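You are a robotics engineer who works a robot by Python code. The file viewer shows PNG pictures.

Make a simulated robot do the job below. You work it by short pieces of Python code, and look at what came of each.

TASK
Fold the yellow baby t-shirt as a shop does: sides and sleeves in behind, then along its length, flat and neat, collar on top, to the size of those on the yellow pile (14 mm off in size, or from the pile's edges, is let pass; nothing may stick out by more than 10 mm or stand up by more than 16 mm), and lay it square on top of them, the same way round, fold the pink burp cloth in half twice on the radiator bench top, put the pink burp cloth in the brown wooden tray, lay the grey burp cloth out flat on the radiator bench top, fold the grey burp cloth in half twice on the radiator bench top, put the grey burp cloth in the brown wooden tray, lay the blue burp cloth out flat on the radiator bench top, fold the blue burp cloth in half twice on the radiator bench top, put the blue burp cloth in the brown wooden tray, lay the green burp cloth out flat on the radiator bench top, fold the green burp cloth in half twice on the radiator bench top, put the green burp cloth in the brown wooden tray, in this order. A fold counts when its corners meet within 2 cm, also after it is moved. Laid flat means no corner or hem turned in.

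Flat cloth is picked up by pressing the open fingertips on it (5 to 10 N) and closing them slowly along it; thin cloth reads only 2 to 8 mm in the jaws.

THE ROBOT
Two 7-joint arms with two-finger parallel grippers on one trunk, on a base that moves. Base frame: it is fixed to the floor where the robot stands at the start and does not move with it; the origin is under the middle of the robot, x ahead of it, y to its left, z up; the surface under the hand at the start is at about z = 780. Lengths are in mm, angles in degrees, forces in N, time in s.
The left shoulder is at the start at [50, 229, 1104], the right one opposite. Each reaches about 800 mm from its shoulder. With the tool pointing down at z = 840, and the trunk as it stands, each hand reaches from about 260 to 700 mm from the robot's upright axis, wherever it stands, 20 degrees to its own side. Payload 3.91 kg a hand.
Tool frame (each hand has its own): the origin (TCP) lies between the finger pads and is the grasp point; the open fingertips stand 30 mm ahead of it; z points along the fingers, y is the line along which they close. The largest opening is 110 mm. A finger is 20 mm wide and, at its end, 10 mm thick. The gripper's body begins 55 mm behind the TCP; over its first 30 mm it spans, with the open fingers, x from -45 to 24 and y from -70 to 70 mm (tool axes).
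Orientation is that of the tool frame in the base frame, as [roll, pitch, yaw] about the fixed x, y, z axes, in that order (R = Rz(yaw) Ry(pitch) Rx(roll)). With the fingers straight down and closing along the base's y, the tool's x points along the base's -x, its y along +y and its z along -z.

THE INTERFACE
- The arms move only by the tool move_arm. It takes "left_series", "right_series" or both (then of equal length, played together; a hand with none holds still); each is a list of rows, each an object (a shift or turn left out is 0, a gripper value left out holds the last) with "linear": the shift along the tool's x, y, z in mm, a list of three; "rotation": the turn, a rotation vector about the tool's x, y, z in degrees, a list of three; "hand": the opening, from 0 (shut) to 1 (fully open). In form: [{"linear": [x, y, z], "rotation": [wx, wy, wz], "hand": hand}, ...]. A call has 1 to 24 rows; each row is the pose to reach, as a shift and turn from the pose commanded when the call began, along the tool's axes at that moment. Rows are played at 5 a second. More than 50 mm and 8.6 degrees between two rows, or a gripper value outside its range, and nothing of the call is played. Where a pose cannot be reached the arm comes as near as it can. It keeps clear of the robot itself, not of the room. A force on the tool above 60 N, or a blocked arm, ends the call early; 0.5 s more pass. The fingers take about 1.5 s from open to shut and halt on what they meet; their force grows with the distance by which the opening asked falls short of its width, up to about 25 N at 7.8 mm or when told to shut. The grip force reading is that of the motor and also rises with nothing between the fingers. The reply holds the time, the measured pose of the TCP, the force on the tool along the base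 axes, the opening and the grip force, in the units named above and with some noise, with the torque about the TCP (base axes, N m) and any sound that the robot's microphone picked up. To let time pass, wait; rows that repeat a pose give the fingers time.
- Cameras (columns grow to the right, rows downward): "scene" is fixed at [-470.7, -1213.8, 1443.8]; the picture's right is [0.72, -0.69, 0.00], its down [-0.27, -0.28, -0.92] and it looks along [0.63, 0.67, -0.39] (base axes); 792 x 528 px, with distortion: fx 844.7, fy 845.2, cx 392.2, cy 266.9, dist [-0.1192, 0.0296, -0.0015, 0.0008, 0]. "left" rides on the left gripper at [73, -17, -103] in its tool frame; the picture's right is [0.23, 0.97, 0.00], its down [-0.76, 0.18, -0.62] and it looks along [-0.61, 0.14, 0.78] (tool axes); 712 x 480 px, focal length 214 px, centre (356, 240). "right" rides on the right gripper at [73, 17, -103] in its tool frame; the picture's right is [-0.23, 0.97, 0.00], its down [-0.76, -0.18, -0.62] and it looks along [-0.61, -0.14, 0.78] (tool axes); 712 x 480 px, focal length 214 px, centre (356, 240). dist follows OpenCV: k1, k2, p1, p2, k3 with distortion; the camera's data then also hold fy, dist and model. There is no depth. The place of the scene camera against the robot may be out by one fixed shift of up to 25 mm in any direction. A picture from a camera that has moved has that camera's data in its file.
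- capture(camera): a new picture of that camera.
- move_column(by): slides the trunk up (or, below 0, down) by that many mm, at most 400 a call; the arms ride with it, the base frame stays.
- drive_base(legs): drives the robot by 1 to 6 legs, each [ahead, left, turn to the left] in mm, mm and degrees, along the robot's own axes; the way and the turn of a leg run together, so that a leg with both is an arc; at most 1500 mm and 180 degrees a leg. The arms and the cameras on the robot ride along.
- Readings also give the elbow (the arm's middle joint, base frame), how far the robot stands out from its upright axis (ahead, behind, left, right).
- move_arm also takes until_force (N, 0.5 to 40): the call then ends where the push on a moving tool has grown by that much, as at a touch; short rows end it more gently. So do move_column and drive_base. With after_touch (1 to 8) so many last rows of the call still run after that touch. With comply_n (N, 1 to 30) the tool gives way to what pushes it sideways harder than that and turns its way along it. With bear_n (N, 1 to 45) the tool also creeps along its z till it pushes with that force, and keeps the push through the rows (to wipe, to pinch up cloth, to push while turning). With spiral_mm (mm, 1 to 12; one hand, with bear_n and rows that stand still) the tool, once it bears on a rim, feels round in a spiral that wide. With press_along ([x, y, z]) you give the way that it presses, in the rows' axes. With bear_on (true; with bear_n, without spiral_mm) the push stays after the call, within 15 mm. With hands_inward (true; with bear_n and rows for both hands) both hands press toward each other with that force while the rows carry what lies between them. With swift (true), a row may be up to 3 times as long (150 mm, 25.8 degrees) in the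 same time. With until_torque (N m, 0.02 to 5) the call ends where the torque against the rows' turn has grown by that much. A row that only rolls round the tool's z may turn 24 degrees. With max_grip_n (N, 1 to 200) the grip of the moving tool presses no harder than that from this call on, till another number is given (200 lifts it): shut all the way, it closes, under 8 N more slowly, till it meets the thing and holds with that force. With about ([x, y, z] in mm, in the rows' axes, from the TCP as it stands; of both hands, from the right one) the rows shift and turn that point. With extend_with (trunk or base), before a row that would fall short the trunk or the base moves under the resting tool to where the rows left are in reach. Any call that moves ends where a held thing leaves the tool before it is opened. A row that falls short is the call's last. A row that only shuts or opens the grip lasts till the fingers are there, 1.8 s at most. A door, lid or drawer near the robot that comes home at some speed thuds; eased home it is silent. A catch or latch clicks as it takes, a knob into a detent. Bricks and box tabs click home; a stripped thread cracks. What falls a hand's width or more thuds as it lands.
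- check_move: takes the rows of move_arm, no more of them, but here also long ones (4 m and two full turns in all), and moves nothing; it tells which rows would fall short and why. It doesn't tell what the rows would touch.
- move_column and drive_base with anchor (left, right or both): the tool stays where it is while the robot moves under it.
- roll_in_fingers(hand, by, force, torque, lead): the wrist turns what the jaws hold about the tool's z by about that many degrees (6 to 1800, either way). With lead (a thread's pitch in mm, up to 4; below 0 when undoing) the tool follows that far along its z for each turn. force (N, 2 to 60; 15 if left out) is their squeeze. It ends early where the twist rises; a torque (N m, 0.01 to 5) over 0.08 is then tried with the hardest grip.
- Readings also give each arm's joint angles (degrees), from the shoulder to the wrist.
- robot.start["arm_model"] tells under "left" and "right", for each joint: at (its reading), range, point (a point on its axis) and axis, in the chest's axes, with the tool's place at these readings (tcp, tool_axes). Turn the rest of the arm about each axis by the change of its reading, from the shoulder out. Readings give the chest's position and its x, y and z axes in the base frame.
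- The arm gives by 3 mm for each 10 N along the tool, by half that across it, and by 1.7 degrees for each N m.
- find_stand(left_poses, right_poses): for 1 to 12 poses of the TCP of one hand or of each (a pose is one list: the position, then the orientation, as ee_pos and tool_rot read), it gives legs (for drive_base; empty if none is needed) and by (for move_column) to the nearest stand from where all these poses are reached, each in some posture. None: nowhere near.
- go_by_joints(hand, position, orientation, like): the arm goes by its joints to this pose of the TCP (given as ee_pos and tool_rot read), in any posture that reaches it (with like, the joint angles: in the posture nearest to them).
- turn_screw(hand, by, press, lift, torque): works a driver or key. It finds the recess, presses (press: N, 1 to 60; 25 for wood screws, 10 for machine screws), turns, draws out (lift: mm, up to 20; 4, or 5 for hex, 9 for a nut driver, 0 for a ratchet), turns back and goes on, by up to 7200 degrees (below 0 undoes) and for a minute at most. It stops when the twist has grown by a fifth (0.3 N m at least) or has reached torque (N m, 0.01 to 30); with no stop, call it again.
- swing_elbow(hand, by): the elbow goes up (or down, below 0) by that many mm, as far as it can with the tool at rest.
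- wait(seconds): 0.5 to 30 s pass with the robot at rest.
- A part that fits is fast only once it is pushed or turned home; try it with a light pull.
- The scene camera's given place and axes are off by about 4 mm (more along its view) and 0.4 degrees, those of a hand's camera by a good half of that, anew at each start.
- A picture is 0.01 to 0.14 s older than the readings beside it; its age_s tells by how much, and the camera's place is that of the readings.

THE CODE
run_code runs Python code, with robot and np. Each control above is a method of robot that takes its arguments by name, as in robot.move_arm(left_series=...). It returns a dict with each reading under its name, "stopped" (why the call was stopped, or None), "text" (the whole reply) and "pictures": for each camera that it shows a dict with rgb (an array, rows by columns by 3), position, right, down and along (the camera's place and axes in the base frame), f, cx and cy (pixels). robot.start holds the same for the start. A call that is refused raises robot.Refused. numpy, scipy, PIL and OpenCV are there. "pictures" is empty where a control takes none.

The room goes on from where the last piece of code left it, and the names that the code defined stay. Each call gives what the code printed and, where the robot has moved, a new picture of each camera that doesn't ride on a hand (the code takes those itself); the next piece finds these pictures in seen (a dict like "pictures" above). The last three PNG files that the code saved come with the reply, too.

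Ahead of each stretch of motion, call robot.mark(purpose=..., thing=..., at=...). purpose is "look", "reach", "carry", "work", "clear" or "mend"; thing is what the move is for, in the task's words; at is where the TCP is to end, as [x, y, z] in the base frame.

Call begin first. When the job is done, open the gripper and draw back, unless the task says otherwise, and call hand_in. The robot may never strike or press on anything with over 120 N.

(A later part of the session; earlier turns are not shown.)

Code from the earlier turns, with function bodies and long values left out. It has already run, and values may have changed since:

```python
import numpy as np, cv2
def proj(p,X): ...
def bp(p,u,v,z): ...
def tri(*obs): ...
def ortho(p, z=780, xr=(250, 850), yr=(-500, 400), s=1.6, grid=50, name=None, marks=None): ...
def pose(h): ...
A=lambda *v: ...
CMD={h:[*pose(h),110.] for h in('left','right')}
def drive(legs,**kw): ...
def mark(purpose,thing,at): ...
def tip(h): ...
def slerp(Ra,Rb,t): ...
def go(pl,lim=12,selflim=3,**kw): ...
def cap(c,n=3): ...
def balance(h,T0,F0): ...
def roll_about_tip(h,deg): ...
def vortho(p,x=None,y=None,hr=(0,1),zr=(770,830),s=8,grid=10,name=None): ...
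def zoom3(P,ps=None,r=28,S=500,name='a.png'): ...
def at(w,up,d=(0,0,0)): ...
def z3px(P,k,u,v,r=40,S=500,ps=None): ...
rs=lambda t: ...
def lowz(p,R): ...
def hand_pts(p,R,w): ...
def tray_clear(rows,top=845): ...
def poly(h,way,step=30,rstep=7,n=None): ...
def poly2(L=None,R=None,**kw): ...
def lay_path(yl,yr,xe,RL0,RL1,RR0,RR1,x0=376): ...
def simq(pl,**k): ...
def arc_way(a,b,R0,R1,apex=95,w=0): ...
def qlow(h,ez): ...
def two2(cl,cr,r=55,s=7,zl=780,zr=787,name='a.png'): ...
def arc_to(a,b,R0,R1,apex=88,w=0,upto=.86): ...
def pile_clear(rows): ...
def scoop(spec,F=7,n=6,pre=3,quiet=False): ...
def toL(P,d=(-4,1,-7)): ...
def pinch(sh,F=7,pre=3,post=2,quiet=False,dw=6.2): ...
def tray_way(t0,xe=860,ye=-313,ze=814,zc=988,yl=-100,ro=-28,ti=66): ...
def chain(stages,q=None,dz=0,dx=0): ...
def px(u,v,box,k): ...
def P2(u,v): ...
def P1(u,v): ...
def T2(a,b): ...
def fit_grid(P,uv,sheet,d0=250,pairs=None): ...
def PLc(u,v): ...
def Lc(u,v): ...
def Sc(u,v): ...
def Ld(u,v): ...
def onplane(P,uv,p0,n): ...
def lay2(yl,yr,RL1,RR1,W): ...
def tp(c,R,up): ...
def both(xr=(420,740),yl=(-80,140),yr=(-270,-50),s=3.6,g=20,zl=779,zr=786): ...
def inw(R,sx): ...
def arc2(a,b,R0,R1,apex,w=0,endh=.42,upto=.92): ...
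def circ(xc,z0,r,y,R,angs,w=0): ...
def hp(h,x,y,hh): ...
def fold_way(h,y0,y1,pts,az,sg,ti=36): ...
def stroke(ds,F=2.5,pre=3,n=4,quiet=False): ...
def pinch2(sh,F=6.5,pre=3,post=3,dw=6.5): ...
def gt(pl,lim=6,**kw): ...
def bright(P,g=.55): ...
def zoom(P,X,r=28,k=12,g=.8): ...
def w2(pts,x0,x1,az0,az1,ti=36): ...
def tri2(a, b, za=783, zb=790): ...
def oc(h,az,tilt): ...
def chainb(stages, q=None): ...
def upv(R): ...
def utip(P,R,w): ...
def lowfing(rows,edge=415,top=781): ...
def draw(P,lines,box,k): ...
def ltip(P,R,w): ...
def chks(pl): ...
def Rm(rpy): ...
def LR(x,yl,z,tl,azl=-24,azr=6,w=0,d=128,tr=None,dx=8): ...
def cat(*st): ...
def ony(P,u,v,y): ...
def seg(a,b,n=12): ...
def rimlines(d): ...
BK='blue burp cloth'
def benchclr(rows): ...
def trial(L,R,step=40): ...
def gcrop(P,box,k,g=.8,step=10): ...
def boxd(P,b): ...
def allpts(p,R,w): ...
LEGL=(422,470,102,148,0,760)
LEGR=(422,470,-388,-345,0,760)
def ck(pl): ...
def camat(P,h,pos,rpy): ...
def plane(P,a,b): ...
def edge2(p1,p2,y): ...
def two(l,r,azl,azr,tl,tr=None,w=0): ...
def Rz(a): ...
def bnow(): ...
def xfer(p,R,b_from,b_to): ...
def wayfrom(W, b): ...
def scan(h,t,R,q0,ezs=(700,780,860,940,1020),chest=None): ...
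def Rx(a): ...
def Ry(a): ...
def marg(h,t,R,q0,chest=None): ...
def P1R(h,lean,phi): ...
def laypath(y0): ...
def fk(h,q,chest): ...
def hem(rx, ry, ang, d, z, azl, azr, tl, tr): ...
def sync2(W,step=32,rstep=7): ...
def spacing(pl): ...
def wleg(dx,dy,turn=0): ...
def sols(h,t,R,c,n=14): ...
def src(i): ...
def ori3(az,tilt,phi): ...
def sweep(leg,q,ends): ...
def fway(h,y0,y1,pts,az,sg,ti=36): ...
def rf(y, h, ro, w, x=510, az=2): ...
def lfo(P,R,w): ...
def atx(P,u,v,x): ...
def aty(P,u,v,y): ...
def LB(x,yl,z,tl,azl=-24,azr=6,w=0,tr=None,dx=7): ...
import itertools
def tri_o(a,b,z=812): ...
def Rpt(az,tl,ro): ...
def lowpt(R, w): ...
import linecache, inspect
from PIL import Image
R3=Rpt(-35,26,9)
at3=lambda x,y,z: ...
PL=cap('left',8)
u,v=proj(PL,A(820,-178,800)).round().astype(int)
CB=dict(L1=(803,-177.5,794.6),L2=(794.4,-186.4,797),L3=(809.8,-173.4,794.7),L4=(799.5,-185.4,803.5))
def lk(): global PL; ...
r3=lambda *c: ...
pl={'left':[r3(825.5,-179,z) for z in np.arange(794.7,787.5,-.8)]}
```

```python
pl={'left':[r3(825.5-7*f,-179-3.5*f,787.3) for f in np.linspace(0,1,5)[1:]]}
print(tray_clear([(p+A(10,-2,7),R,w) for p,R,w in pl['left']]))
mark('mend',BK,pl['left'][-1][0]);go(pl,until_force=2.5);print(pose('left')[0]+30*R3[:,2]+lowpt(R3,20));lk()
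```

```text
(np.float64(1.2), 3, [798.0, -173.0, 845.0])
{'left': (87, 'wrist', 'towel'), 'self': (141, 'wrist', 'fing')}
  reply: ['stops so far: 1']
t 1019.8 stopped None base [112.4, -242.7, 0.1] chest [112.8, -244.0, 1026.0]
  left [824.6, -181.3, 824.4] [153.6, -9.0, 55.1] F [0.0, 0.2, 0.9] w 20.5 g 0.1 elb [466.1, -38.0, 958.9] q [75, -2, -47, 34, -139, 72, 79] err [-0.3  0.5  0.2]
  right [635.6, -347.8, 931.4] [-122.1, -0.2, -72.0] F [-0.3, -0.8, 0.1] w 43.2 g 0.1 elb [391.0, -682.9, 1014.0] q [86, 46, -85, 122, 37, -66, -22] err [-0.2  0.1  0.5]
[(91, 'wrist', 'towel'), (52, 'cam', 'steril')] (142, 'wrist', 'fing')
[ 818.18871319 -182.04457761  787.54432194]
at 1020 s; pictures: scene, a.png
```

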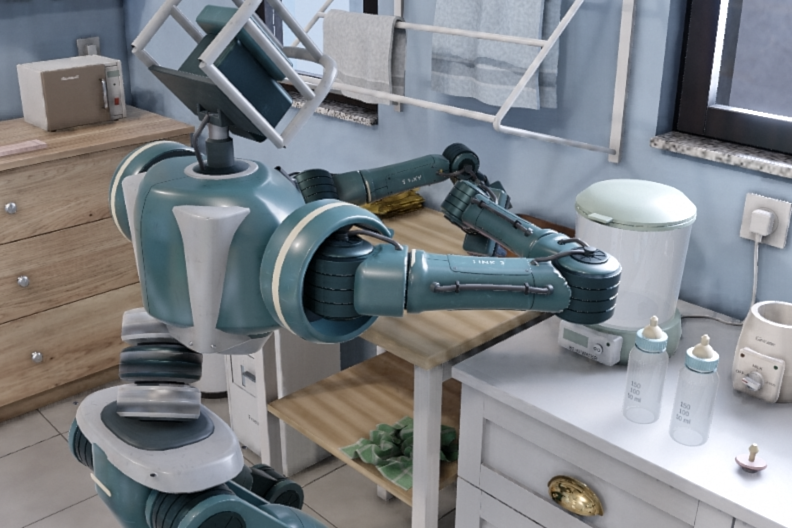

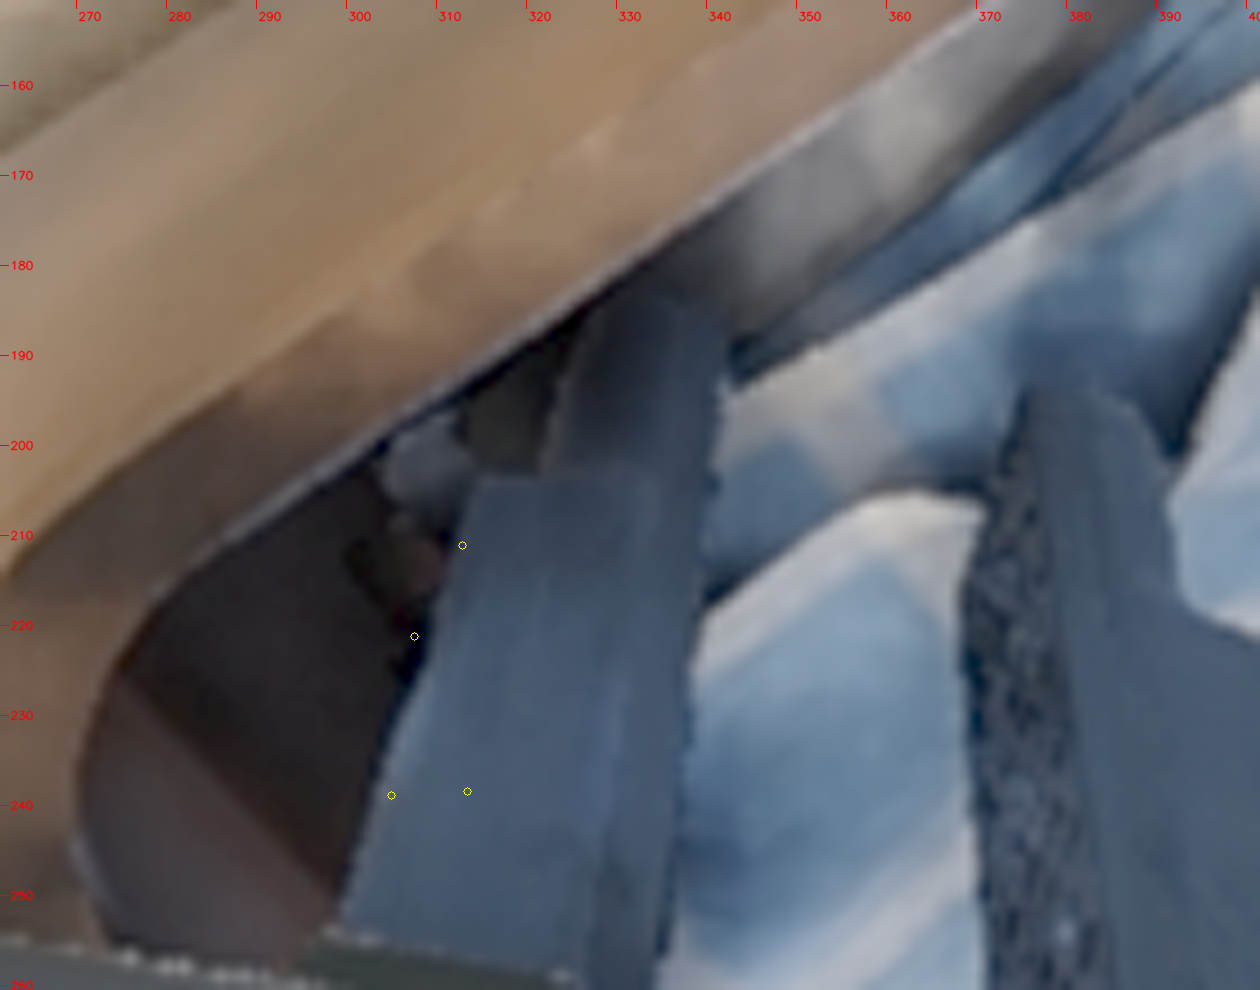

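```python
way=[at3(820,-182.5,800),at3(828,-178,822)]
pl={'left':poly('left',way,step=10)}
mark('clear',BK,pl['left'][-1][0]);go(pl);lk();PLb=PL
```

```text
{'left': (57, 'wrist', 'towel'), 'self': (143, 'wrist', 'fing')}
  reply: ['stops so far: 1']
t 1021.3 stopped None base [112.4, -242.7, 0.1] chest [112.9, -244.0, 1026.0]
  left [833.6, -176.8, 858.6] [153.7, -9.0, 55.1] F [0.0, -0.2, 0.0] w 20.5 g 0.1 elb [470.0, -46.8, 987.9] q [80, -3, -46, 28, -137, 73, 76] err [-0.8  0.5 -0.3]
  right [635.6, -347.8, 931.4] [-122.1, -0.2, -72.0] F [-0.2, -0.8, 0.3] w 43.2 g 0.0 elb [391.0, -682.9, 1014.0] q [86, 46, -85, 122, 37, -66, -22] err [-0.2  0.1  0.5]
[(58, 'wrist', 'towel'), (52, 'cam', 'steril')] (155, 'wrist', 'fing')
at 1021 s; pictures: scene, a.png
```

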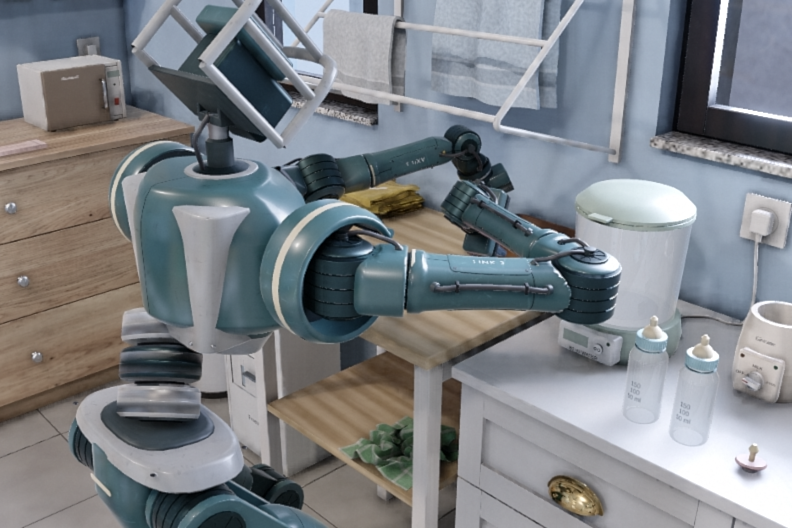

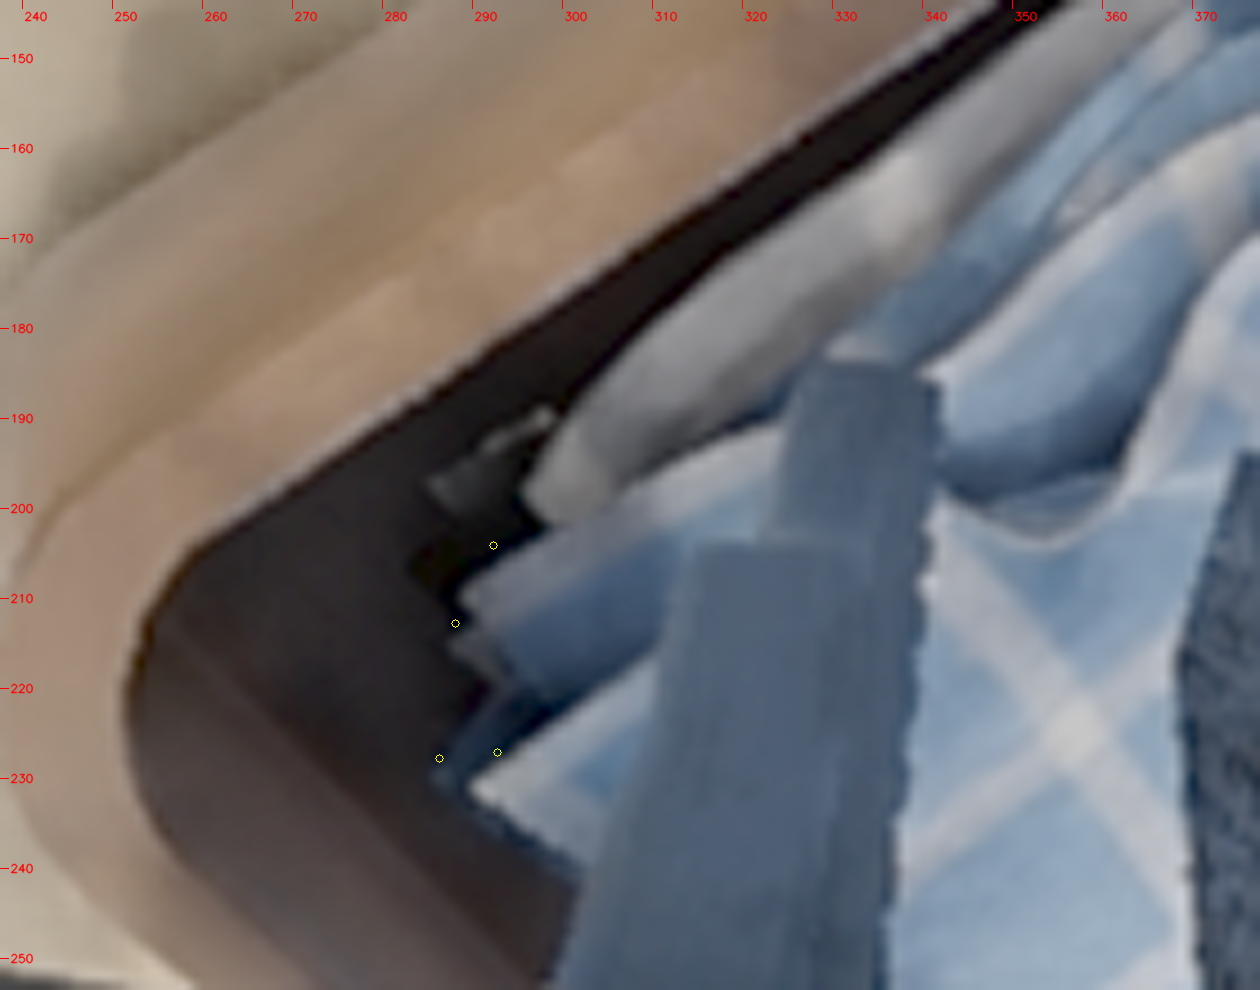

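```python
for n,(u,v) in dict(L1=(287.2,214.8),L2=(285.5,230),L3=(288.2,210),L4=(289.7,231)).items(): print(n,bp(PLb,u,v,CB[n][2]).round(1))
ks=sorted([k for k in linecache.cache.keys() if k.startswith('code')], key=lambda k: (len(k),k))
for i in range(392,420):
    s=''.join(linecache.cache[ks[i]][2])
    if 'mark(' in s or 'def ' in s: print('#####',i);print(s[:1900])
```

```text
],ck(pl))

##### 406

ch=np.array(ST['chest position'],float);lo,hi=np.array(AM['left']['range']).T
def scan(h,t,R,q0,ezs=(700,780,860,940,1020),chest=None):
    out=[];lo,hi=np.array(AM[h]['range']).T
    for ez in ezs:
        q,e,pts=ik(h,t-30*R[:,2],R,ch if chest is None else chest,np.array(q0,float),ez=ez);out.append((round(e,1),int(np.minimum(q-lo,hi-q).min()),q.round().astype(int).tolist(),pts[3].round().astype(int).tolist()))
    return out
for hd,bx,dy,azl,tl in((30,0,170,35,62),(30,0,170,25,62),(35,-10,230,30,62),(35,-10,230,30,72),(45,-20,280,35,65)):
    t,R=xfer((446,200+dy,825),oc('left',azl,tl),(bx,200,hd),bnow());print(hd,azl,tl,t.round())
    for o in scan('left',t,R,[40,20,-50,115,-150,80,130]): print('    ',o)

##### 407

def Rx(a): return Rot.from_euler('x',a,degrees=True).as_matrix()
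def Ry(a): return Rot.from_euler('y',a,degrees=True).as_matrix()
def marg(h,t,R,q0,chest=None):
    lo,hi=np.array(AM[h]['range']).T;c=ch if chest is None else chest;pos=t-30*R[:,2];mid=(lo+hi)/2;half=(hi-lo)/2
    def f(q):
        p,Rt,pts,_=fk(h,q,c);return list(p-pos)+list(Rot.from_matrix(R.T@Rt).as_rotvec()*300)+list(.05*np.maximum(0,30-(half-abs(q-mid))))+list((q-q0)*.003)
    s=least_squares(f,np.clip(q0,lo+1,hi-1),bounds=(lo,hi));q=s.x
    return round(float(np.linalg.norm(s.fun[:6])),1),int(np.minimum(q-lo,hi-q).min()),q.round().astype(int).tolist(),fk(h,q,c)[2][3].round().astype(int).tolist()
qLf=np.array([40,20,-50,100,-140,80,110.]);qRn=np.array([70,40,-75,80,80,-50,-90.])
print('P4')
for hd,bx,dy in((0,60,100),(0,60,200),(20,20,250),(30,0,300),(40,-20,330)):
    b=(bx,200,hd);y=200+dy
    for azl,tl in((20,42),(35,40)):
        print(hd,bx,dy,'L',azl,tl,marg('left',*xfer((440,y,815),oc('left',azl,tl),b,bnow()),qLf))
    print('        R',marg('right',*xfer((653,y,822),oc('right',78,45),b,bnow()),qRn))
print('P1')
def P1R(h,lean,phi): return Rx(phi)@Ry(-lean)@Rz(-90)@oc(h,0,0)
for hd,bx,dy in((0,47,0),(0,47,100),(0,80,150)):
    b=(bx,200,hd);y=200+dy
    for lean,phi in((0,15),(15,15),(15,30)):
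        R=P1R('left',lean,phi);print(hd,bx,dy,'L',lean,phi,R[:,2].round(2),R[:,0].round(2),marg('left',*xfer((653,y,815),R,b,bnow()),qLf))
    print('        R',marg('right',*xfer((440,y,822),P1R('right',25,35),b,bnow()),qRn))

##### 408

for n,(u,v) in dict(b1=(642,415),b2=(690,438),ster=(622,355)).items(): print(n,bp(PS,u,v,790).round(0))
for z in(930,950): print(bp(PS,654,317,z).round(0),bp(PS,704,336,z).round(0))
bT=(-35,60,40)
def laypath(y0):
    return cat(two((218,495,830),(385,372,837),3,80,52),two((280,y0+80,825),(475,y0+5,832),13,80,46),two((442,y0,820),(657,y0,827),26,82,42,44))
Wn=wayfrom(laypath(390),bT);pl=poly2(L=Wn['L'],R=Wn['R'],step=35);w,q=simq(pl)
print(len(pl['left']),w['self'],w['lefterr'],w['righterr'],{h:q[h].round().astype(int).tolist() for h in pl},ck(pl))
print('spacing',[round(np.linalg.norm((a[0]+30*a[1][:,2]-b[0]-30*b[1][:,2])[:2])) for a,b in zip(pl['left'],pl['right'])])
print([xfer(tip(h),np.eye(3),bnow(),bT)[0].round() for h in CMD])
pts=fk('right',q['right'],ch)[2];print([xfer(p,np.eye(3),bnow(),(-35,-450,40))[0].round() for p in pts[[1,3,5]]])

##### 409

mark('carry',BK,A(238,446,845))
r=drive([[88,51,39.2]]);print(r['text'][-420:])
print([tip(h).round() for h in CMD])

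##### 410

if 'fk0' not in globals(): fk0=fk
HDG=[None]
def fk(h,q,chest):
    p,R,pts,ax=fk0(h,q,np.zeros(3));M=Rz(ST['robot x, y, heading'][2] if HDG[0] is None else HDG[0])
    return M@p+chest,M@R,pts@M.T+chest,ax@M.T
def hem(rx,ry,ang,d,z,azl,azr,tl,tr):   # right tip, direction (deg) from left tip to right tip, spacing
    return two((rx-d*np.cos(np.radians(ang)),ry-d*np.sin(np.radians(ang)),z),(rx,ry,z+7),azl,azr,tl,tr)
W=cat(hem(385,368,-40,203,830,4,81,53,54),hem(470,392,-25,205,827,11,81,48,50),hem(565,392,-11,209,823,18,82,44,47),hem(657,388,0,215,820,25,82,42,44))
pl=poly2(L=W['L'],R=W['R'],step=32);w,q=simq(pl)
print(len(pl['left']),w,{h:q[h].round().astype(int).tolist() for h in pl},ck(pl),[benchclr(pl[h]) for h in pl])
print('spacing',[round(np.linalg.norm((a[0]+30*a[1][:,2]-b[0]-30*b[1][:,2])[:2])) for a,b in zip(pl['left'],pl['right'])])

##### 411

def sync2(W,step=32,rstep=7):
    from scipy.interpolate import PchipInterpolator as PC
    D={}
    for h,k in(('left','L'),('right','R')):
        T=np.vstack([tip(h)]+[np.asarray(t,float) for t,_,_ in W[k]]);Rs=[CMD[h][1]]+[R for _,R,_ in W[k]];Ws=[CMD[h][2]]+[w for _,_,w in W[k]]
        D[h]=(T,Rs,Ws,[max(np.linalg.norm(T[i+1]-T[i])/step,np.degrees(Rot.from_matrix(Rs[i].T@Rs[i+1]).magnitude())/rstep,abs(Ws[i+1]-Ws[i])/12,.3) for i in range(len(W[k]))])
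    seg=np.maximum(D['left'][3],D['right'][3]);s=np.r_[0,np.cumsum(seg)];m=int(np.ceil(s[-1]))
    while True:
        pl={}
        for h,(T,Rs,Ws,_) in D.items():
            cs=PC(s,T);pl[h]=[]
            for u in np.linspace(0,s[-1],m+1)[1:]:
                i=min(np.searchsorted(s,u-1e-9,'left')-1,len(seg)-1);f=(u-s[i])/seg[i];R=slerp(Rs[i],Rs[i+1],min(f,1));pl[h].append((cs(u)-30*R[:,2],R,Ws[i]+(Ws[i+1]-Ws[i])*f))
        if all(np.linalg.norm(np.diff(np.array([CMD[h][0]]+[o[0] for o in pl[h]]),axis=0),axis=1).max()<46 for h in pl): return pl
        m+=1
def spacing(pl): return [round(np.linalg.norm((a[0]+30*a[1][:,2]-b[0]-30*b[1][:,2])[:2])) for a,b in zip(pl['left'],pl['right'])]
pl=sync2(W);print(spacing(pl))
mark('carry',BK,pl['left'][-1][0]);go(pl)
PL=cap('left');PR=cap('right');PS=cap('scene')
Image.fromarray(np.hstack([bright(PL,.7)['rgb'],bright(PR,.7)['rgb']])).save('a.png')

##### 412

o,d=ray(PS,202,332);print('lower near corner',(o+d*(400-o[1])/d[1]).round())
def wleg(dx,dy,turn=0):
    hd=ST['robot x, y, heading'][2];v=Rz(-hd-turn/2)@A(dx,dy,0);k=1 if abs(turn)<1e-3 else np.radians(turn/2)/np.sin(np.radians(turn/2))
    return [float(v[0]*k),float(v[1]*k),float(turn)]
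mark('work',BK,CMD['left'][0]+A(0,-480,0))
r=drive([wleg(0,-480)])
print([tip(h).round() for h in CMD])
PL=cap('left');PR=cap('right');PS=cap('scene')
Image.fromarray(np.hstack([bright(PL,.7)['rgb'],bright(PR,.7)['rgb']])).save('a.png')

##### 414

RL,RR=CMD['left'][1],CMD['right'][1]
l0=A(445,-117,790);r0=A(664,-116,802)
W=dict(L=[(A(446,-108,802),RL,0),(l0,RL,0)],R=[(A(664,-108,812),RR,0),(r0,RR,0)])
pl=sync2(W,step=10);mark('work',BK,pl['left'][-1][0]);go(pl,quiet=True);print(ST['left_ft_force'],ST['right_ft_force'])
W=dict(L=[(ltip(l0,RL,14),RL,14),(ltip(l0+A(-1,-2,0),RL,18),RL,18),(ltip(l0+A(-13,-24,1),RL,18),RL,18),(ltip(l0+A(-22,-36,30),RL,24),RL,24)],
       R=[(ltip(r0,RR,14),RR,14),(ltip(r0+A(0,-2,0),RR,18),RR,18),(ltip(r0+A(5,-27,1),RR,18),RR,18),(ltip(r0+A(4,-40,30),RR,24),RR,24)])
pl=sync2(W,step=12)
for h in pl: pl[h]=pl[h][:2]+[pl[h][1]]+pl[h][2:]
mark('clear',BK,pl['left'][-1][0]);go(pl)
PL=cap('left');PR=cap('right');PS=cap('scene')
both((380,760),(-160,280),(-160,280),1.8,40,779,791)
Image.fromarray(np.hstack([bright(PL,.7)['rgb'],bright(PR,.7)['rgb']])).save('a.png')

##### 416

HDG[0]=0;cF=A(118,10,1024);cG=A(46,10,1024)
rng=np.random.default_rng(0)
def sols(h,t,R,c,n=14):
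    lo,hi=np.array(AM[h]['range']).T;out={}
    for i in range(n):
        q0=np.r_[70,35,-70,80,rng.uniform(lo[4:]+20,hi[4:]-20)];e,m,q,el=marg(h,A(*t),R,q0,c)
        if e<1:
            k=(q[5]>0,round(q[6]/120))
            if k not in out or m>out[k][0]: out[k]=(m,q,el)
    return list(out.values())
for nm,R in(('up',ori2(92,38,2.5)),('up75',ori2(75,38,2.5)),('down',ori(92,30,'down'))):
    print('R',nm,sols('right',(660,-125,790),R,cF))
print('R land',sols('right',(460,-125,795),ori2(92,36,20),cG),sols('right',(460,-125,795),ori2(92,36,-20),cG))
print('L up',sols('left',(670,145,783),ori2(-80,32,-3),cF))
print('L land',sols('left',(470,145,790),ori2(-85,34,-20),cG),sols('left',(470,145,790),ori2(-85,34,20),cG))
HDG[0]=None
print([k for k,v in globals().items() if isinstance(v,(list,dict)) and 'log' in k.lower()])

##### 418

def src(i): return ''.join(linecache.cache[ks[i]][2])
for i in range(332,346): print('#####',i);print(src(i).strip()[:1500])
at 1021 s; pictures: none, as the robot has not moved
```

```python
for n,(u,v) in dict(L1=(287.2,214.8),L2=(285.5,230),L3=(288.2,210),L4=(289.7,231)).items(): print(n,bp(PLb,u,v,CB[n][2]).round(1))
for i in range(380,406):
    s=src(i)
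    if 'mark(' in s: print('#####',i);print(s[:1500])
```

```text
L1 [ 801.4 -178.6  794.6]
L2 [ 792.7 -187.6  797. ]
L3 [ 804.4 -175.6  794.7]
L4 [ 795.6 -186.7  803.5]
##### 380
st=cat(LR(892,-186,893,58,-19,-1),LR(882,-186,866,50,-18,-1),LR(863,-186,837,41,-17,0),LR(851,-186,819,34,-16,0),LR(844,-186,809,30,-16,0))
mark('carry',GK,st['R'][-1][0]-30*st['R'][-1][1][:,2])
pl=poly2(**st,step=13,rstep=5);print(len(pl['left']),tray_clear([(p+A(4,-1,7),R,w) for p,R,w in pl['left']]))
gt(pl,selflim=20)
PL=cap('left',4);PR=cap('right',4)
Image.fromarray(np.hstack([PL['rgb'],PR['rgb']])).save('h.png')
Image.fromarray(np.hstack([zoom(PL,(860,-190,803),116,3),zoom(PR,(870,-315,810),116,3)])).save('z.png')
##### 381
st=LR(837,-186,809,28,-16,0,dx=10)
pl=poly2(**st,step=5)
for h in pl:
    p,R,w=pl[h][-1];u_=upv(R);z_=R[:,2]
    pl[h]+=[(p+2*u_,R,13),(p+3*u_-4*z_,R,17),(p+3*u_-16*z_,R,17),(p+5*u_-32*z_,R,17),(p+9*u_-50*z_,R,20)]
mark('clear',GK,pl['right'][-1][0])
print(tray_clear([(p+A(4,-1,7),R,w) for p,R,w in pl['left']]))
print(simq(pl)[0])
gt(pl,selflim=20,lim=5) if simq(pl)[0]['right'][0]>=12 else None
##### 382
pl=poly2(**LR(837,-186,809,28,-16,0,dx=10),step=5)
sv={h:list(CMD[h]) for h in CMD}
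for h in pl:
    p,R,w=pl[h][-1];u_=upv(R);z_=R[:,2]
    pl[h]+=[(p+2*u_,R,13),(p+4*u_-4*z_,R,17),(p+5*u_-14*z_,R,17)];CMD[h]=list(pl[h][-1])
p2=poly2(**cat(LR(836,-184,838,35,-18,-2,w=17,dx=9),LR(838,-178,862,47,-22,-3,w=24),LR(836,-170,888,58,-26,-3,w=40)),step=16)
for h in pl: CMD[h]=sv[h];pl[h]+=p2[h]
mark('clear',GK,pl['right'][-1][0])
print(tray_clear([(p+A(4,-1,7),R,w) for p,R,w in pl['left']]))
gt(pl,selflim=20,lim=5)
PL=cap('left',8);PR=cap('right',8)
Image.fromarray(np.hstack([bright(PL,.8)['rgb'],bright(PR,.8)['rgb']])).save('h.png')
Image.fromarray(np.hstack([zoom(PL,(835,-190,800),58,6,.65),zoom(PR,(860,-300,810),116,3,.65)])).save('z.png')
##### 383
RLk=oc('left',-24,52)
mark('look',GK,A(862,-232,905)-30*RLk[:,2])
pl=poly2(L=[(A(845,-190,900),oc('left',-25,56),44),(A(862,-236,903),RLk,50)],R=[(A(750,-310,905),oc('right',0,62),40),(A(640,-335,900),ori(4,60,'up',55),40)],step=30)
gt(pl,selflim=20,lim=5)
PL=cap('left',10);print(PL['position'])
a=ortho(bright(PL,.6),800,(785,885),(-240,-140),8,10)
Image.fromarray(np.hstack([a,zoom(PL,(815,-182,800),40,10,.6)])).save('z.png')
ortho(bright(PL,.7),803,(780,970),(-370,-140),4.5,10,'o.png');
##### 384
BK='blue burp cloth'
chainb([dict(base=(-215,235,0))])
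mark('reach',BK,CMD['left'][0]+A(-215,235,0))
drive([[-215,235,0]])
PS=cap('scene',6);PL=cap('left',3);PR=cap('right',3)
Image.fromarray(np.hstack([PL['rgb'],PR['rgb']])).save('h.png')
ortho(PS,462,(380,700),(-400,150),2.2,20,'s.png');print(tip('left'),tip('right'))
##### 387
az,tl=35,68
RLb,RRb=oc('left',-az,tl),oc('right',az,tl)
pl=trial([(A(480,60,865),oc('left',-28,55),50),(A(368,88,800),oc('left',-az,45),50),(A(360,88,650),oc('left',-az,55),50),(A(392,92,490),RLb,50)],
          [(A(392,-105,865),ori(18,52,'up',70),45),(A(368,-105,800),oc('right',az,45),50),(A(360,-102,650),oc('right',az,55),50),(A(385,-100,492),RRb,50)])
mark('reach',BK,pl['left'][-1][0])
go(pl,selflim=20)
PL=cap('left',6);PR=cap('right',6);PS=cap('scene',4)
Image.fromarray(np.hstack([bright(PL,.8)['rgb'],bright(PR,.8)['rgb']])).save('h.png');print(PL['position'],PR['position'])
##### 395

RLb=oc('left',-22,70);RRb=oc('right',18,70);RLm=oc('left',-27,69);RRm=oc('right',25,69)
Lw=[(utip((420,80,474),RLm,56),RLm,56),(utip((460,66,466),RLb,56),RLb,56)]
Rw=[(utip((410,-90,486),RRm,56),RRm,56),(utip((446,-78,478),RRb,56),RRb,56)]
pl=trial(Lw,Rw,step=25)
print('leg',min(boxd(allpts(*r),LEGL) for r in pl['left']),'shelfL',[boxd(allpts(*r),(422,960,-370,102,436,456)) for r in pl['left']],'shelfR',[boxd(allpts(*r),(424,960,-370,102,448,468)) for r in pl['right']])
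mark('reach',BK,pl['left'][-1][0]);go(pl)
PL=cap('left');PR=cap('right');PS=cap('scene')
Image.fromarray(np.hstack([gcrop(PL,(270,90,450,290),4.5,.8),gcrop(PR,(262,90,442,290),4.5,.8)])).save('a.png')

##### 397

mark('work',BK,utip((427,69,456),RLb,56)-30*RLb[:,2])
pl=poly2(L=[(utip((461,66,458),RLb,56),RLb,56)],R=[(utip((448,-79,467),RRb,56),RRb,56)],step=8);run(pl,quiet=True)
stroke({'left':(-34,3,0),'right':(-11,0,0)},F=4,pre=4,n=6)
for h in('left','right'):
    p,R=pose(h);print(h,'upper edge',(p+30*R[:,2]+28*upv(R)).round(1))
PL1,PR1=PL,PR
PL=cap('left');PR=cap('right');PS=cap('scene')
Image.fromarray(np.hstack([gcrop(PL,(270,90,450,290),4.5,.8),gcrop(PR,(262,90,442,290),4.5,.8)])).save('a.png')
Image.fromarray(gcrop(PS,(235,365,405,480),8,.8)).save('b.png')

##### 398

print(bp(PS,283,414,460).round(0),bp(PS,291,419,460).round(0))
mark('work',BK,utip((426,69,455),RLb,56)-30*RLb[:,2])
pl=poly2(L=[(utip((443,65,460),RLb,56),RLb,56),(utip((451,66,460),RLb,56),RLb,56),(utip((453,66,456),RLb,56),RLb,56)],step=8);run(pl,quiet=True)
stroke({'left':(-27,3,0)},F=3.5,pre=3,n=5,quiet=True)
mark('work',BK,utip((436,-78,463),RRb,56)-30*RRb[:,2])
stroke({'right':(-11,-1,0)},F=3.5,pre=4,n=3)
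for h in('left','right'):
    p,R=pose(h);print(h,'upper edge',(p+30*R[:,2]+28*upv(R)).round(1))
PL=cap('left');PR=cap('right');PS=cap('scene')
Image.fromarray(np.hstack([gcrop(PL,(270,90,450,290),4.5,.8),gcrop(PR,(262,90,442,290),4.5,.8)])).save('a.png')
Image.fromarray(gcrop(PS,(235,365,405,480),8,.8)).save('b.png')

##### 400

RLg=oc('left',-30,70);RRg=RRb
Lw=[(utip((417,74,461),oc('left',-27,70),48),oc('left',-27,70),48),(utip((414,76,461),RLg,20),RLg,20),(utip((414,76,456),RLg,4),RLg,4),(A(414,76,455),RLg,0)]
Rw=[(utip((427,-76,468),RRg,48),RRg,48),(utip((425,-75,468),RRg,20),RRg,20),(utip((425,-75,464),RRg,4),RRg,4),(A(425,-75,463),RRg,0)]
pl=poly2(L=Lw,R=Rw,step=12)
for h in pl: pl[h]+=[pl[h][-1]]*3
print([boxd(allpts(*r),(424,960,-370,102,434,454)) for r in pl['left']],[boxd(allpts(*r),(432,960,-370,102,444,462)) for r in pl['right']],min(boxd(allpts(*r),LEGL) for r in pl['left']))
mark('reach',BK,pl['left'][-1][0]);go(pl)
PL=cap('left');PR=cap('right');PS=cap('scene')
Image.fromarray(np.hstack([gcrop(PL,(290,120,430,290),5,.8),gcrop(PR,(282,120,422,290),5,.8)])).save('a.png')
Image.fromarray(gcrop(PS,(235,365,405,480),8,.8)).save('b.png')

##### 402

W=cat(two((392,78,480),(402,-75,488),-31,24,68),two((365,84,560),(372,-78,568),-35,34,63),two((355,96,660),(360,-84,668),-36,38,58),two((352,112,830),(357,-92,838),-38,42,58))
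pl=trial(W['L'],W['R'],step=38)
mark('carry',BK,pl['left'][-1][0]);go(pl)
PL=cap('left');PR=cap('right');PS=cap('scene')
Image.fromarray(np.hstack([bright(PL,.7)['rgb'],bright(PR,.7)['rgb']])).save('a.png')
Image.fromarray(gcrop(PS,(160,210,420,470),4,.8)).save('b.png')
at 1021 s; pictures: none, as the robot has not moved
```

```python
way=[(A(846,-194,868),slerp(R3,oc('left',-26,55),.35),24),(A(842,-205,900),oc('left',-26,55),40)]
pl={'left':poly('left',way,step=22)}
print(tray_clear([(p+A(10,-2,7),R,w) for p,R,w in pl['left']]))
mark('clear',BK,pl['left'][-1][0]);go(pl)
PL=cap('left',10);print(PL['position'],PLb['position'])
u,v=proj(PL,A(805,-178,798)).round().astype(int)
Image.fromarray(gcrop(PL,(u-35,v-40,u+55,v+40),12,.55)).save('a.png')
for n,X in dict(L1=(801.4,-178.6,794.6),L2=(792.7,-187.6,797),L3=(804.4,-175.6,794.7),L4=(795.6,-186.7,803.5)).items(): print(n,proj(PL,A(*X)).round(1))
```

```text
(np.float64(29.0), 0, [845.0, -170.0, 855.0])
{'left': (57, 'wrist', 'towel'), 'self': (136, 'body', 'fing')}
  reply: ['stops so far: 1']
t 1022.7 stopped None base [112.4, -242.7, 0.1] chest [113.0, -243.9, 1023.1]
  left [819.1, -193.7, 917.7] [124.8, -0.1, 63.9] F [0.0, -0.1, 0.2] w 39.5 g 0.1 elb [447.1, 20.8, 903.0] q [64, 9, -39, 68, -145, 62, 99] err [-0.8  0.5  0.5]
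  right [635.2, -347.4, 931.3] [-122.1, -0.2, -72.0] F [-0.2, -1.0, 0.4] w 43.2 g 0.0 elb [391.8, -683.0, 1011.8] q [87, 46, -84, 123, 38, -66, -22] err [-0.6  0.5  0.4]
[(78, 'body', 'towel'), (53, 'cam', 'steril')] (137, 'body', 'fing')
[765.03875 -87.664   963.64525] [816.34125 -95.0825  955.37175]
L1 [197.5 147.9]
L2 [197.3 166.8]
L3 [198.5 141.8]
L4 [205.2 167. ]
at 1023 s; pictures: scene, a.png
```

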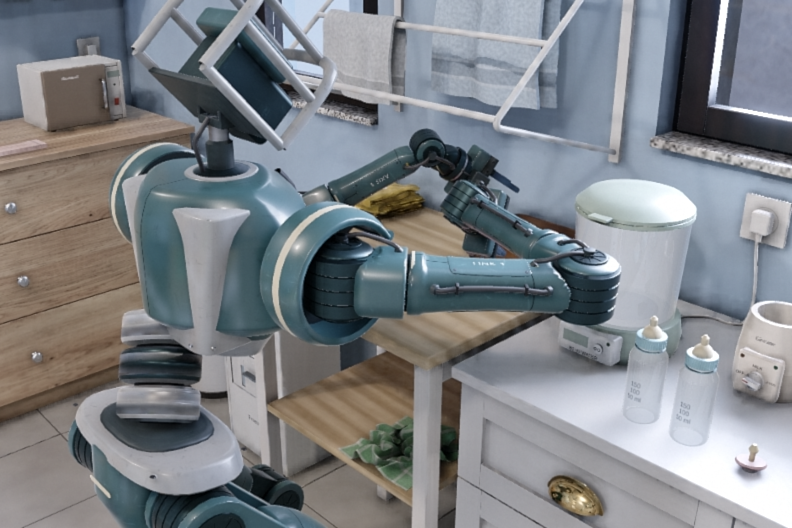

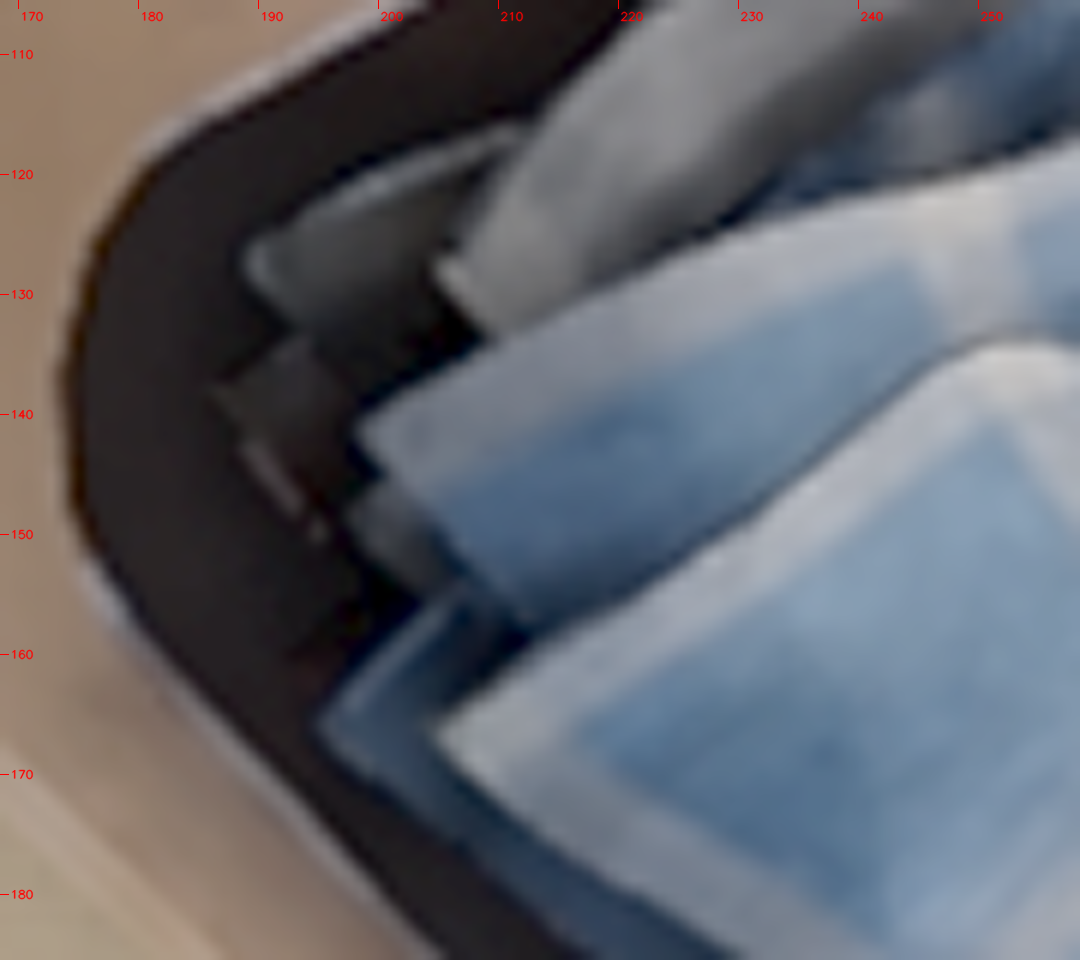

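```python
C={'L1':tri((PLb,287.2,214.8),(PL,197,148.3)),'L2':tri((PLb,285.5,230),(PL,194.7,166)),'L3':tri((PLb,288.2,210),(PL,198,141)),'L4':tri((PLb,289.7,231),(PL,204.7,166.5))}
print(C)
for a,b in itertools.combinations(C,2): d=C[a][0]-C[b][0];print(a,b,round(np.linalg.norm(d),1),round(np.linalg.norm(d[:2]),1))
G={'a':tri((PLb,285,197.3),(PL,188.7,127.5)),'b':tri((PLb,282.8,206),(PL,185.7,138)),'top':tri((PLb,295.5,198),(PL,204.5,127.3))};print(G)
PLc=PL
print(LEGL,LEGR)
chainb([dict(base=(-212,18,0))])
```

```text
{'L1': (array([ 801.3, -179.4,  793.1]), [0.0, 0.0]), 'L2': (array([ 792.3, -188.7,  793.9]), [0.6, 0.6]), 'L3': (array([ 804.5, -175.3,  794.8]), [0.2, 0.2]), 'L4': (array([ 795.6, -186.6,  803.4]), [0.2, 0.2])}
L1 L2 13.0 12.9
L1 L3 5.5 5.2
L1 L4 13.8 9.2
L2 L3 18.1 18.1
L2 L4 10.3 3.9
L3 L4 16.8 14.4
{'a': (array([ 807.9, -171.4,  781.7]), [0.2, 0.2]), 'b': (array([ 802. , -176.5,  781.3]), [0.1, 0.1]), 'top': (array([ 814.7, -172.4,  790.3]), [0.3, 0.3])}
(422, 470, 102, 148, 0, 760) (422, 470, -388, -345, 0, 760)
base [ -99. -226. 1023.] {'left': (55, 'wrist', 'bar'), 'right': (73, 'body', 'rstrut')} {'left': [630.0, -187.0, 900.0], 'right': [448.0, -322.0, 915.0]}
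at 1023 s; pictures: none, as the robot has not moved
```

```python
GK='green burp cloth'
mark('reach',GK,CMD['left'][0]+A(-212,18,0))
drive([[-212,18,0]])
PS=cap('scene',6);PL=cap('left',3);PR=cap('right',3)
Image.fromarray(np.hstack([bright(PL,.8)['rgb'],bright(PR,.8)['rgb']])).save('h.png')
ortho(PS,462,(380,700),(-400,-50),2.8,20,'s.png');print(tip('left'),tip('right'))
Image.fromarray(gcrop(PS,(320,395,480,505),9,.8)).save('b.png')
```

```text
t 1024.2 stopped None base [-100.1, -228.0, -0.4] chest [-104.4, -225.5, 1023.1]
  left [602.3, -176.5, 919.1] [124.7, -0.2, 63.8] F [-0.5, -0.1, 0.1] w 39.5 g 0.0 elb [232.0, 38.9, 903.1] q [64, 9, -39, 68, -145, 62, 99] err [0. 0. 0.]
  right [417.6, -329.5, 932.7] [-122.0, -0.2, -72.1] F [-0.9, -0.6, 0.2] w 43.2 g 0.1 elb [174.9, -664.9, 1012.0] q [87, 46, -84, 123, 38, -66, -22] err [0. 0. 0.]
[ 624.45658889 -187.3359524   902.02171834] [ 441.82699079 -321.7332109   916.80251893]
at 1024 s; pictures: scene, h.png, s.png, b.png
```

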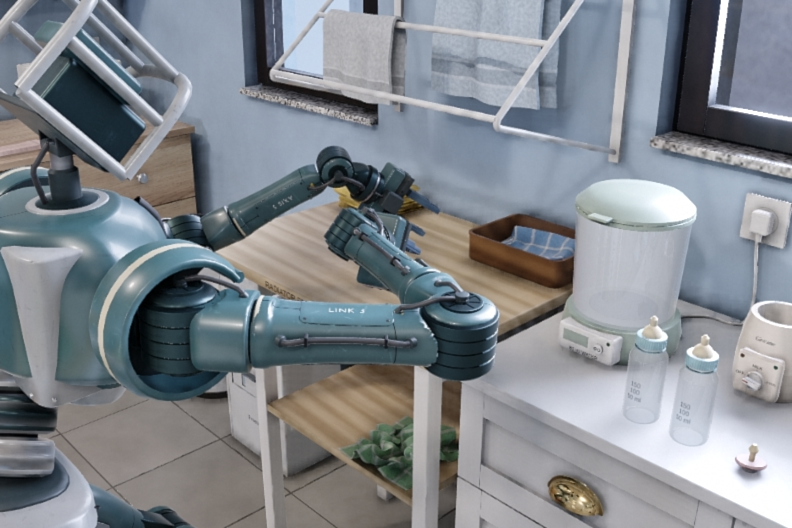

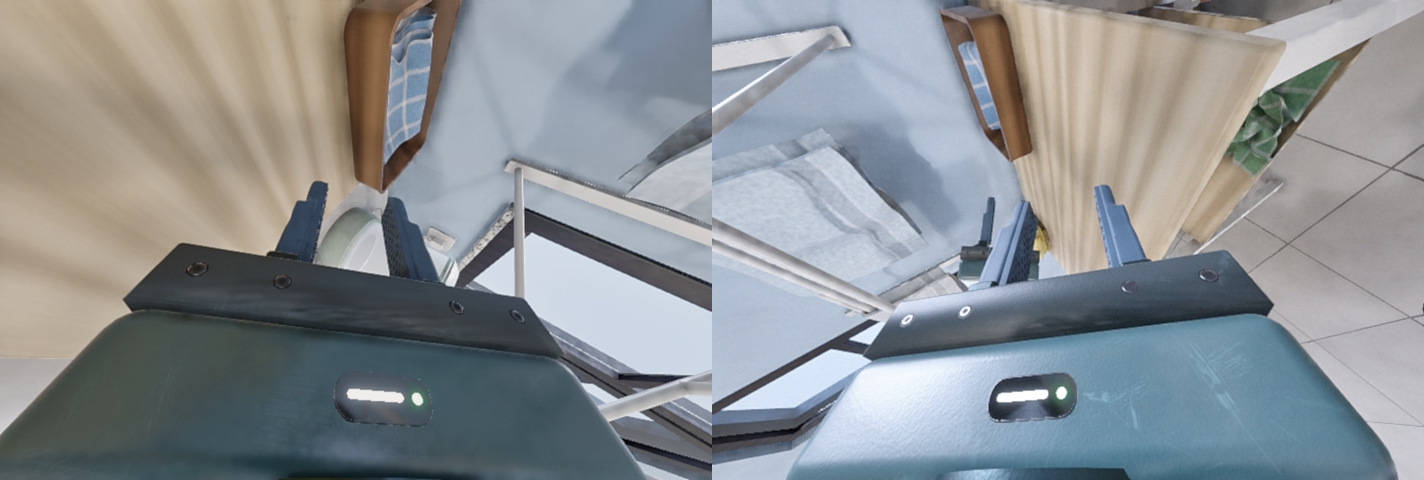

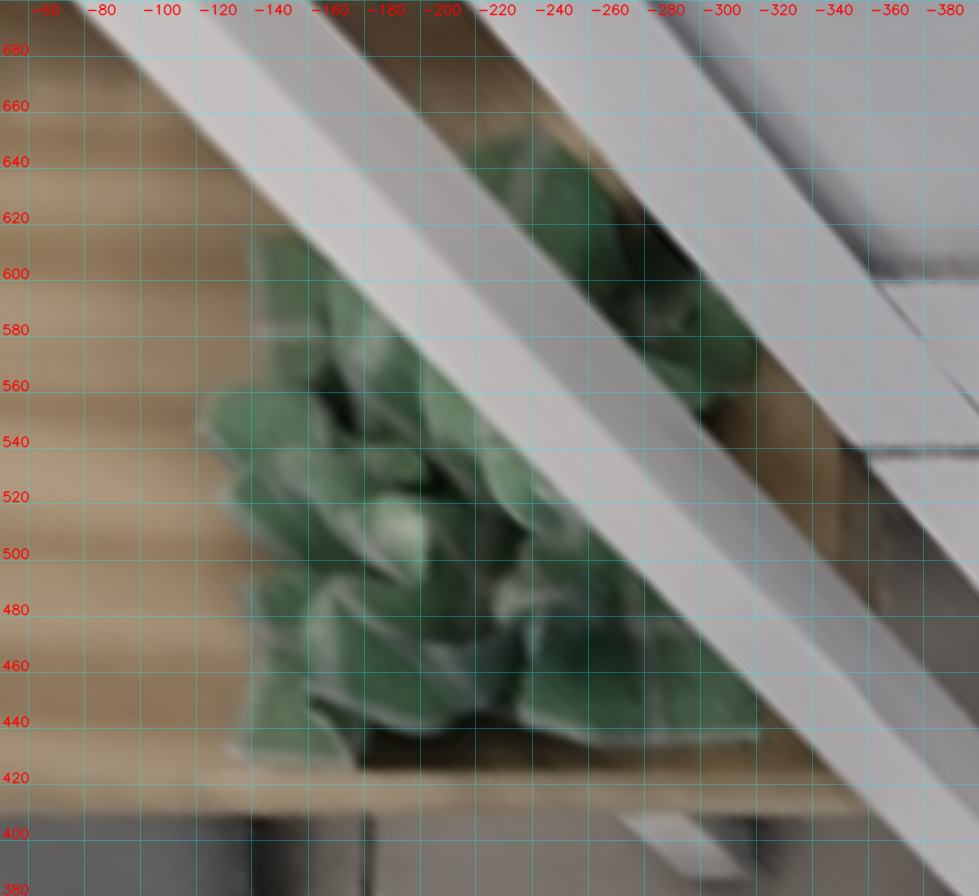

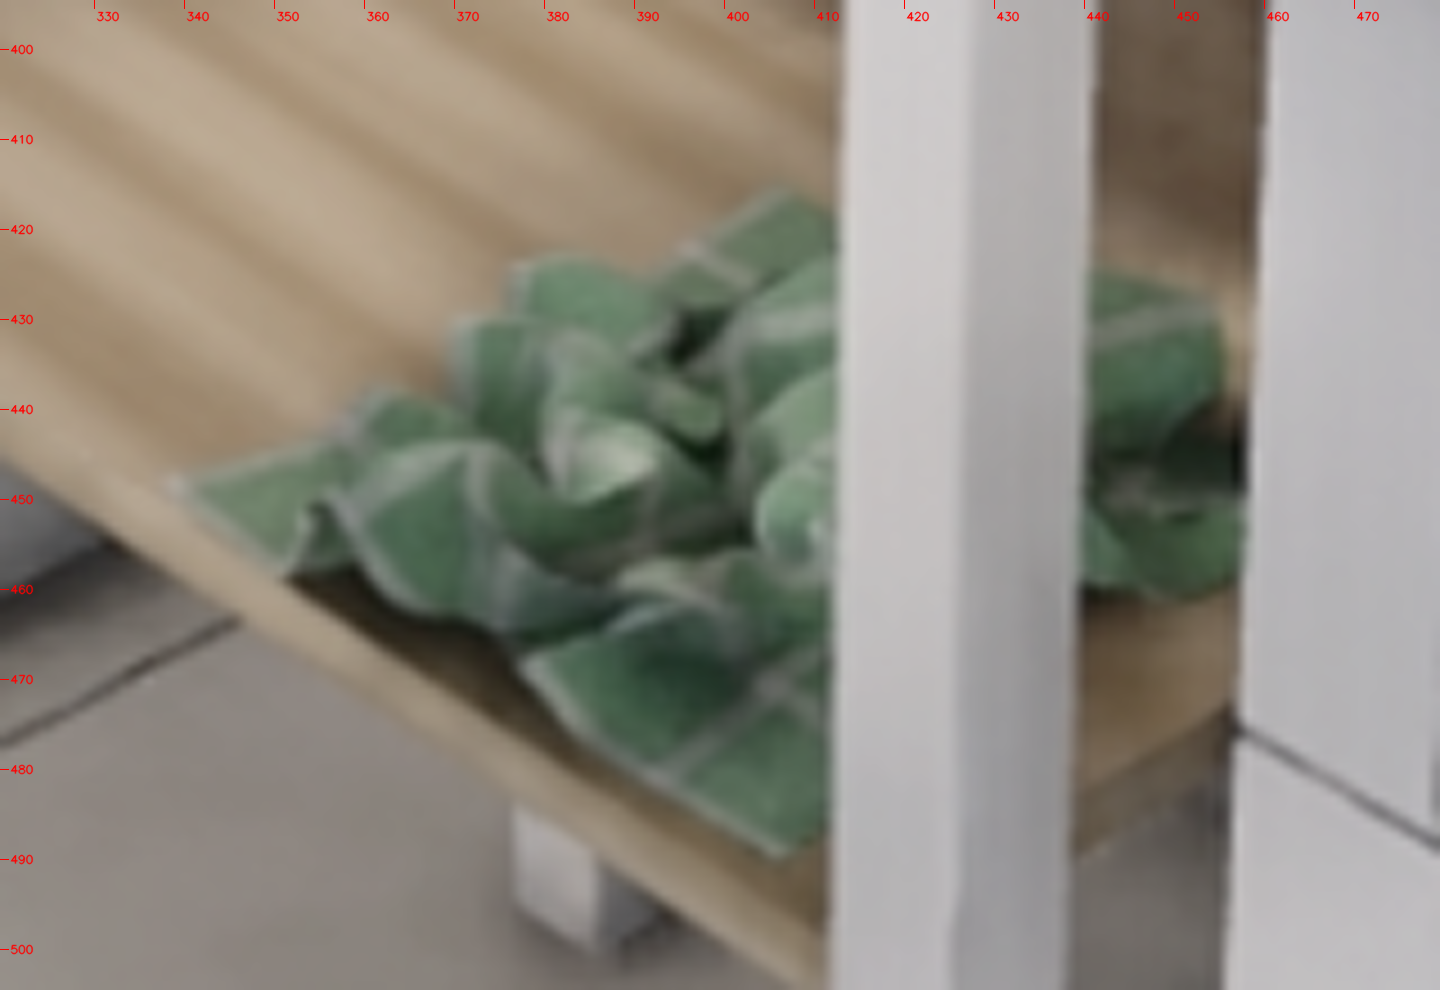

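```python
RLm=oc('left',-27,69);RRm=oc('right',22,69)
W=dict(L=[(A(478,-158,866),oc('left',-30,53),44),(A(368,-136,800),oc('left',-35,45),50),(A(360,-134,650),oc('left',-35,55),54),(utip((395,-132,505),RLm,56),RLm,56)],
       R=[(A(398,-320,872),oc('right',26,52),46),(A(368,-320,800),oc('right',32,45),50),(A(360,-316,650),oc('right',30,55),54),(utip((395,-314,514),RRm,56),RRm,56)])
pl=sync2(W,step=40)
w,q=simq(pl);print(len(pl['left']),w,{h:q[h].round().astype(int).tolist() for h in pl},[benchclr(pl[h]) for h in pl],ck(pl))
print('leg',min(boxd(allpts(*r),LEGR) for r in pl['right']),'shelf',[min(boxd(allpts(*r),(422,960,-370,102,436,468)) for r in pl[h]) for h in pl],'cab',min(boxd(allpts(*r),(440,990,-1200,-400,0,800)) for r in pl['right']))
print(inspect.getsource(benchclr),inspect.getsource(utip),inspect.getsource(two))
```

```text
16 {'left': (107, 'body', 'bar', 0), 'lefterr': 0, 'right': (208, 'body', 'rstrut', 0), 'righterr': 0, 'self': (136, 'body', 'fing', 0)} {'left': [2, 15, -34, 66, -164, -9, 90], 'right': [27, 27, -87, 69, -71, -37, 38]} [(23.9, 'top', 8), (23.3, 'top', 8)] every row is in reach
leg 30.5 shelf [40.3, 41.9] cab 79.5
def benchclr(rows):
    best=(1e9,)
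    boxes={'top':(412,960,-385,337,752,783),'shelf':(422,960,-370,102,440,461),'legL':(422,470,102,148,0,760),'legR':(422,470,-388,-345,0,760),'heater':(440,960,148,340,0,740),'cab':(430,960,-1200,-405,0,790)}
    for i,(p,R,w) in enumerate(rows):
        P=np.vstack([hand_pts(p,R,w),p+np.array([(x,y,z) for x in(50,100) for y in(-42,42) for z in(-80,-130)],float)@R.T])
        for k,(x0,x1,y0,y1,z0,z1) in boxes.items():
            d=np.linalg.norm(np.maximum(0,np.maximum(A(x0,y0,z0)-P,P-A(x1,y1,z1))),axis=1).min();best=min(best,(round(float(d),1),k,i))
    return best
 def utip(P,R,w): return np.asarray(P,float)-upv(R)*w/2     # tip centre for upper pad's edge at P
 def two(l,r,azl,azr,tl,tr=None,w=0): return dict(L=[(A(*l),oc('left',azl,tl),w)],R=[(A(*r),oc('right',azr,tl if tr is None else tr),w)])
at 1024 s; pictures: scene
```

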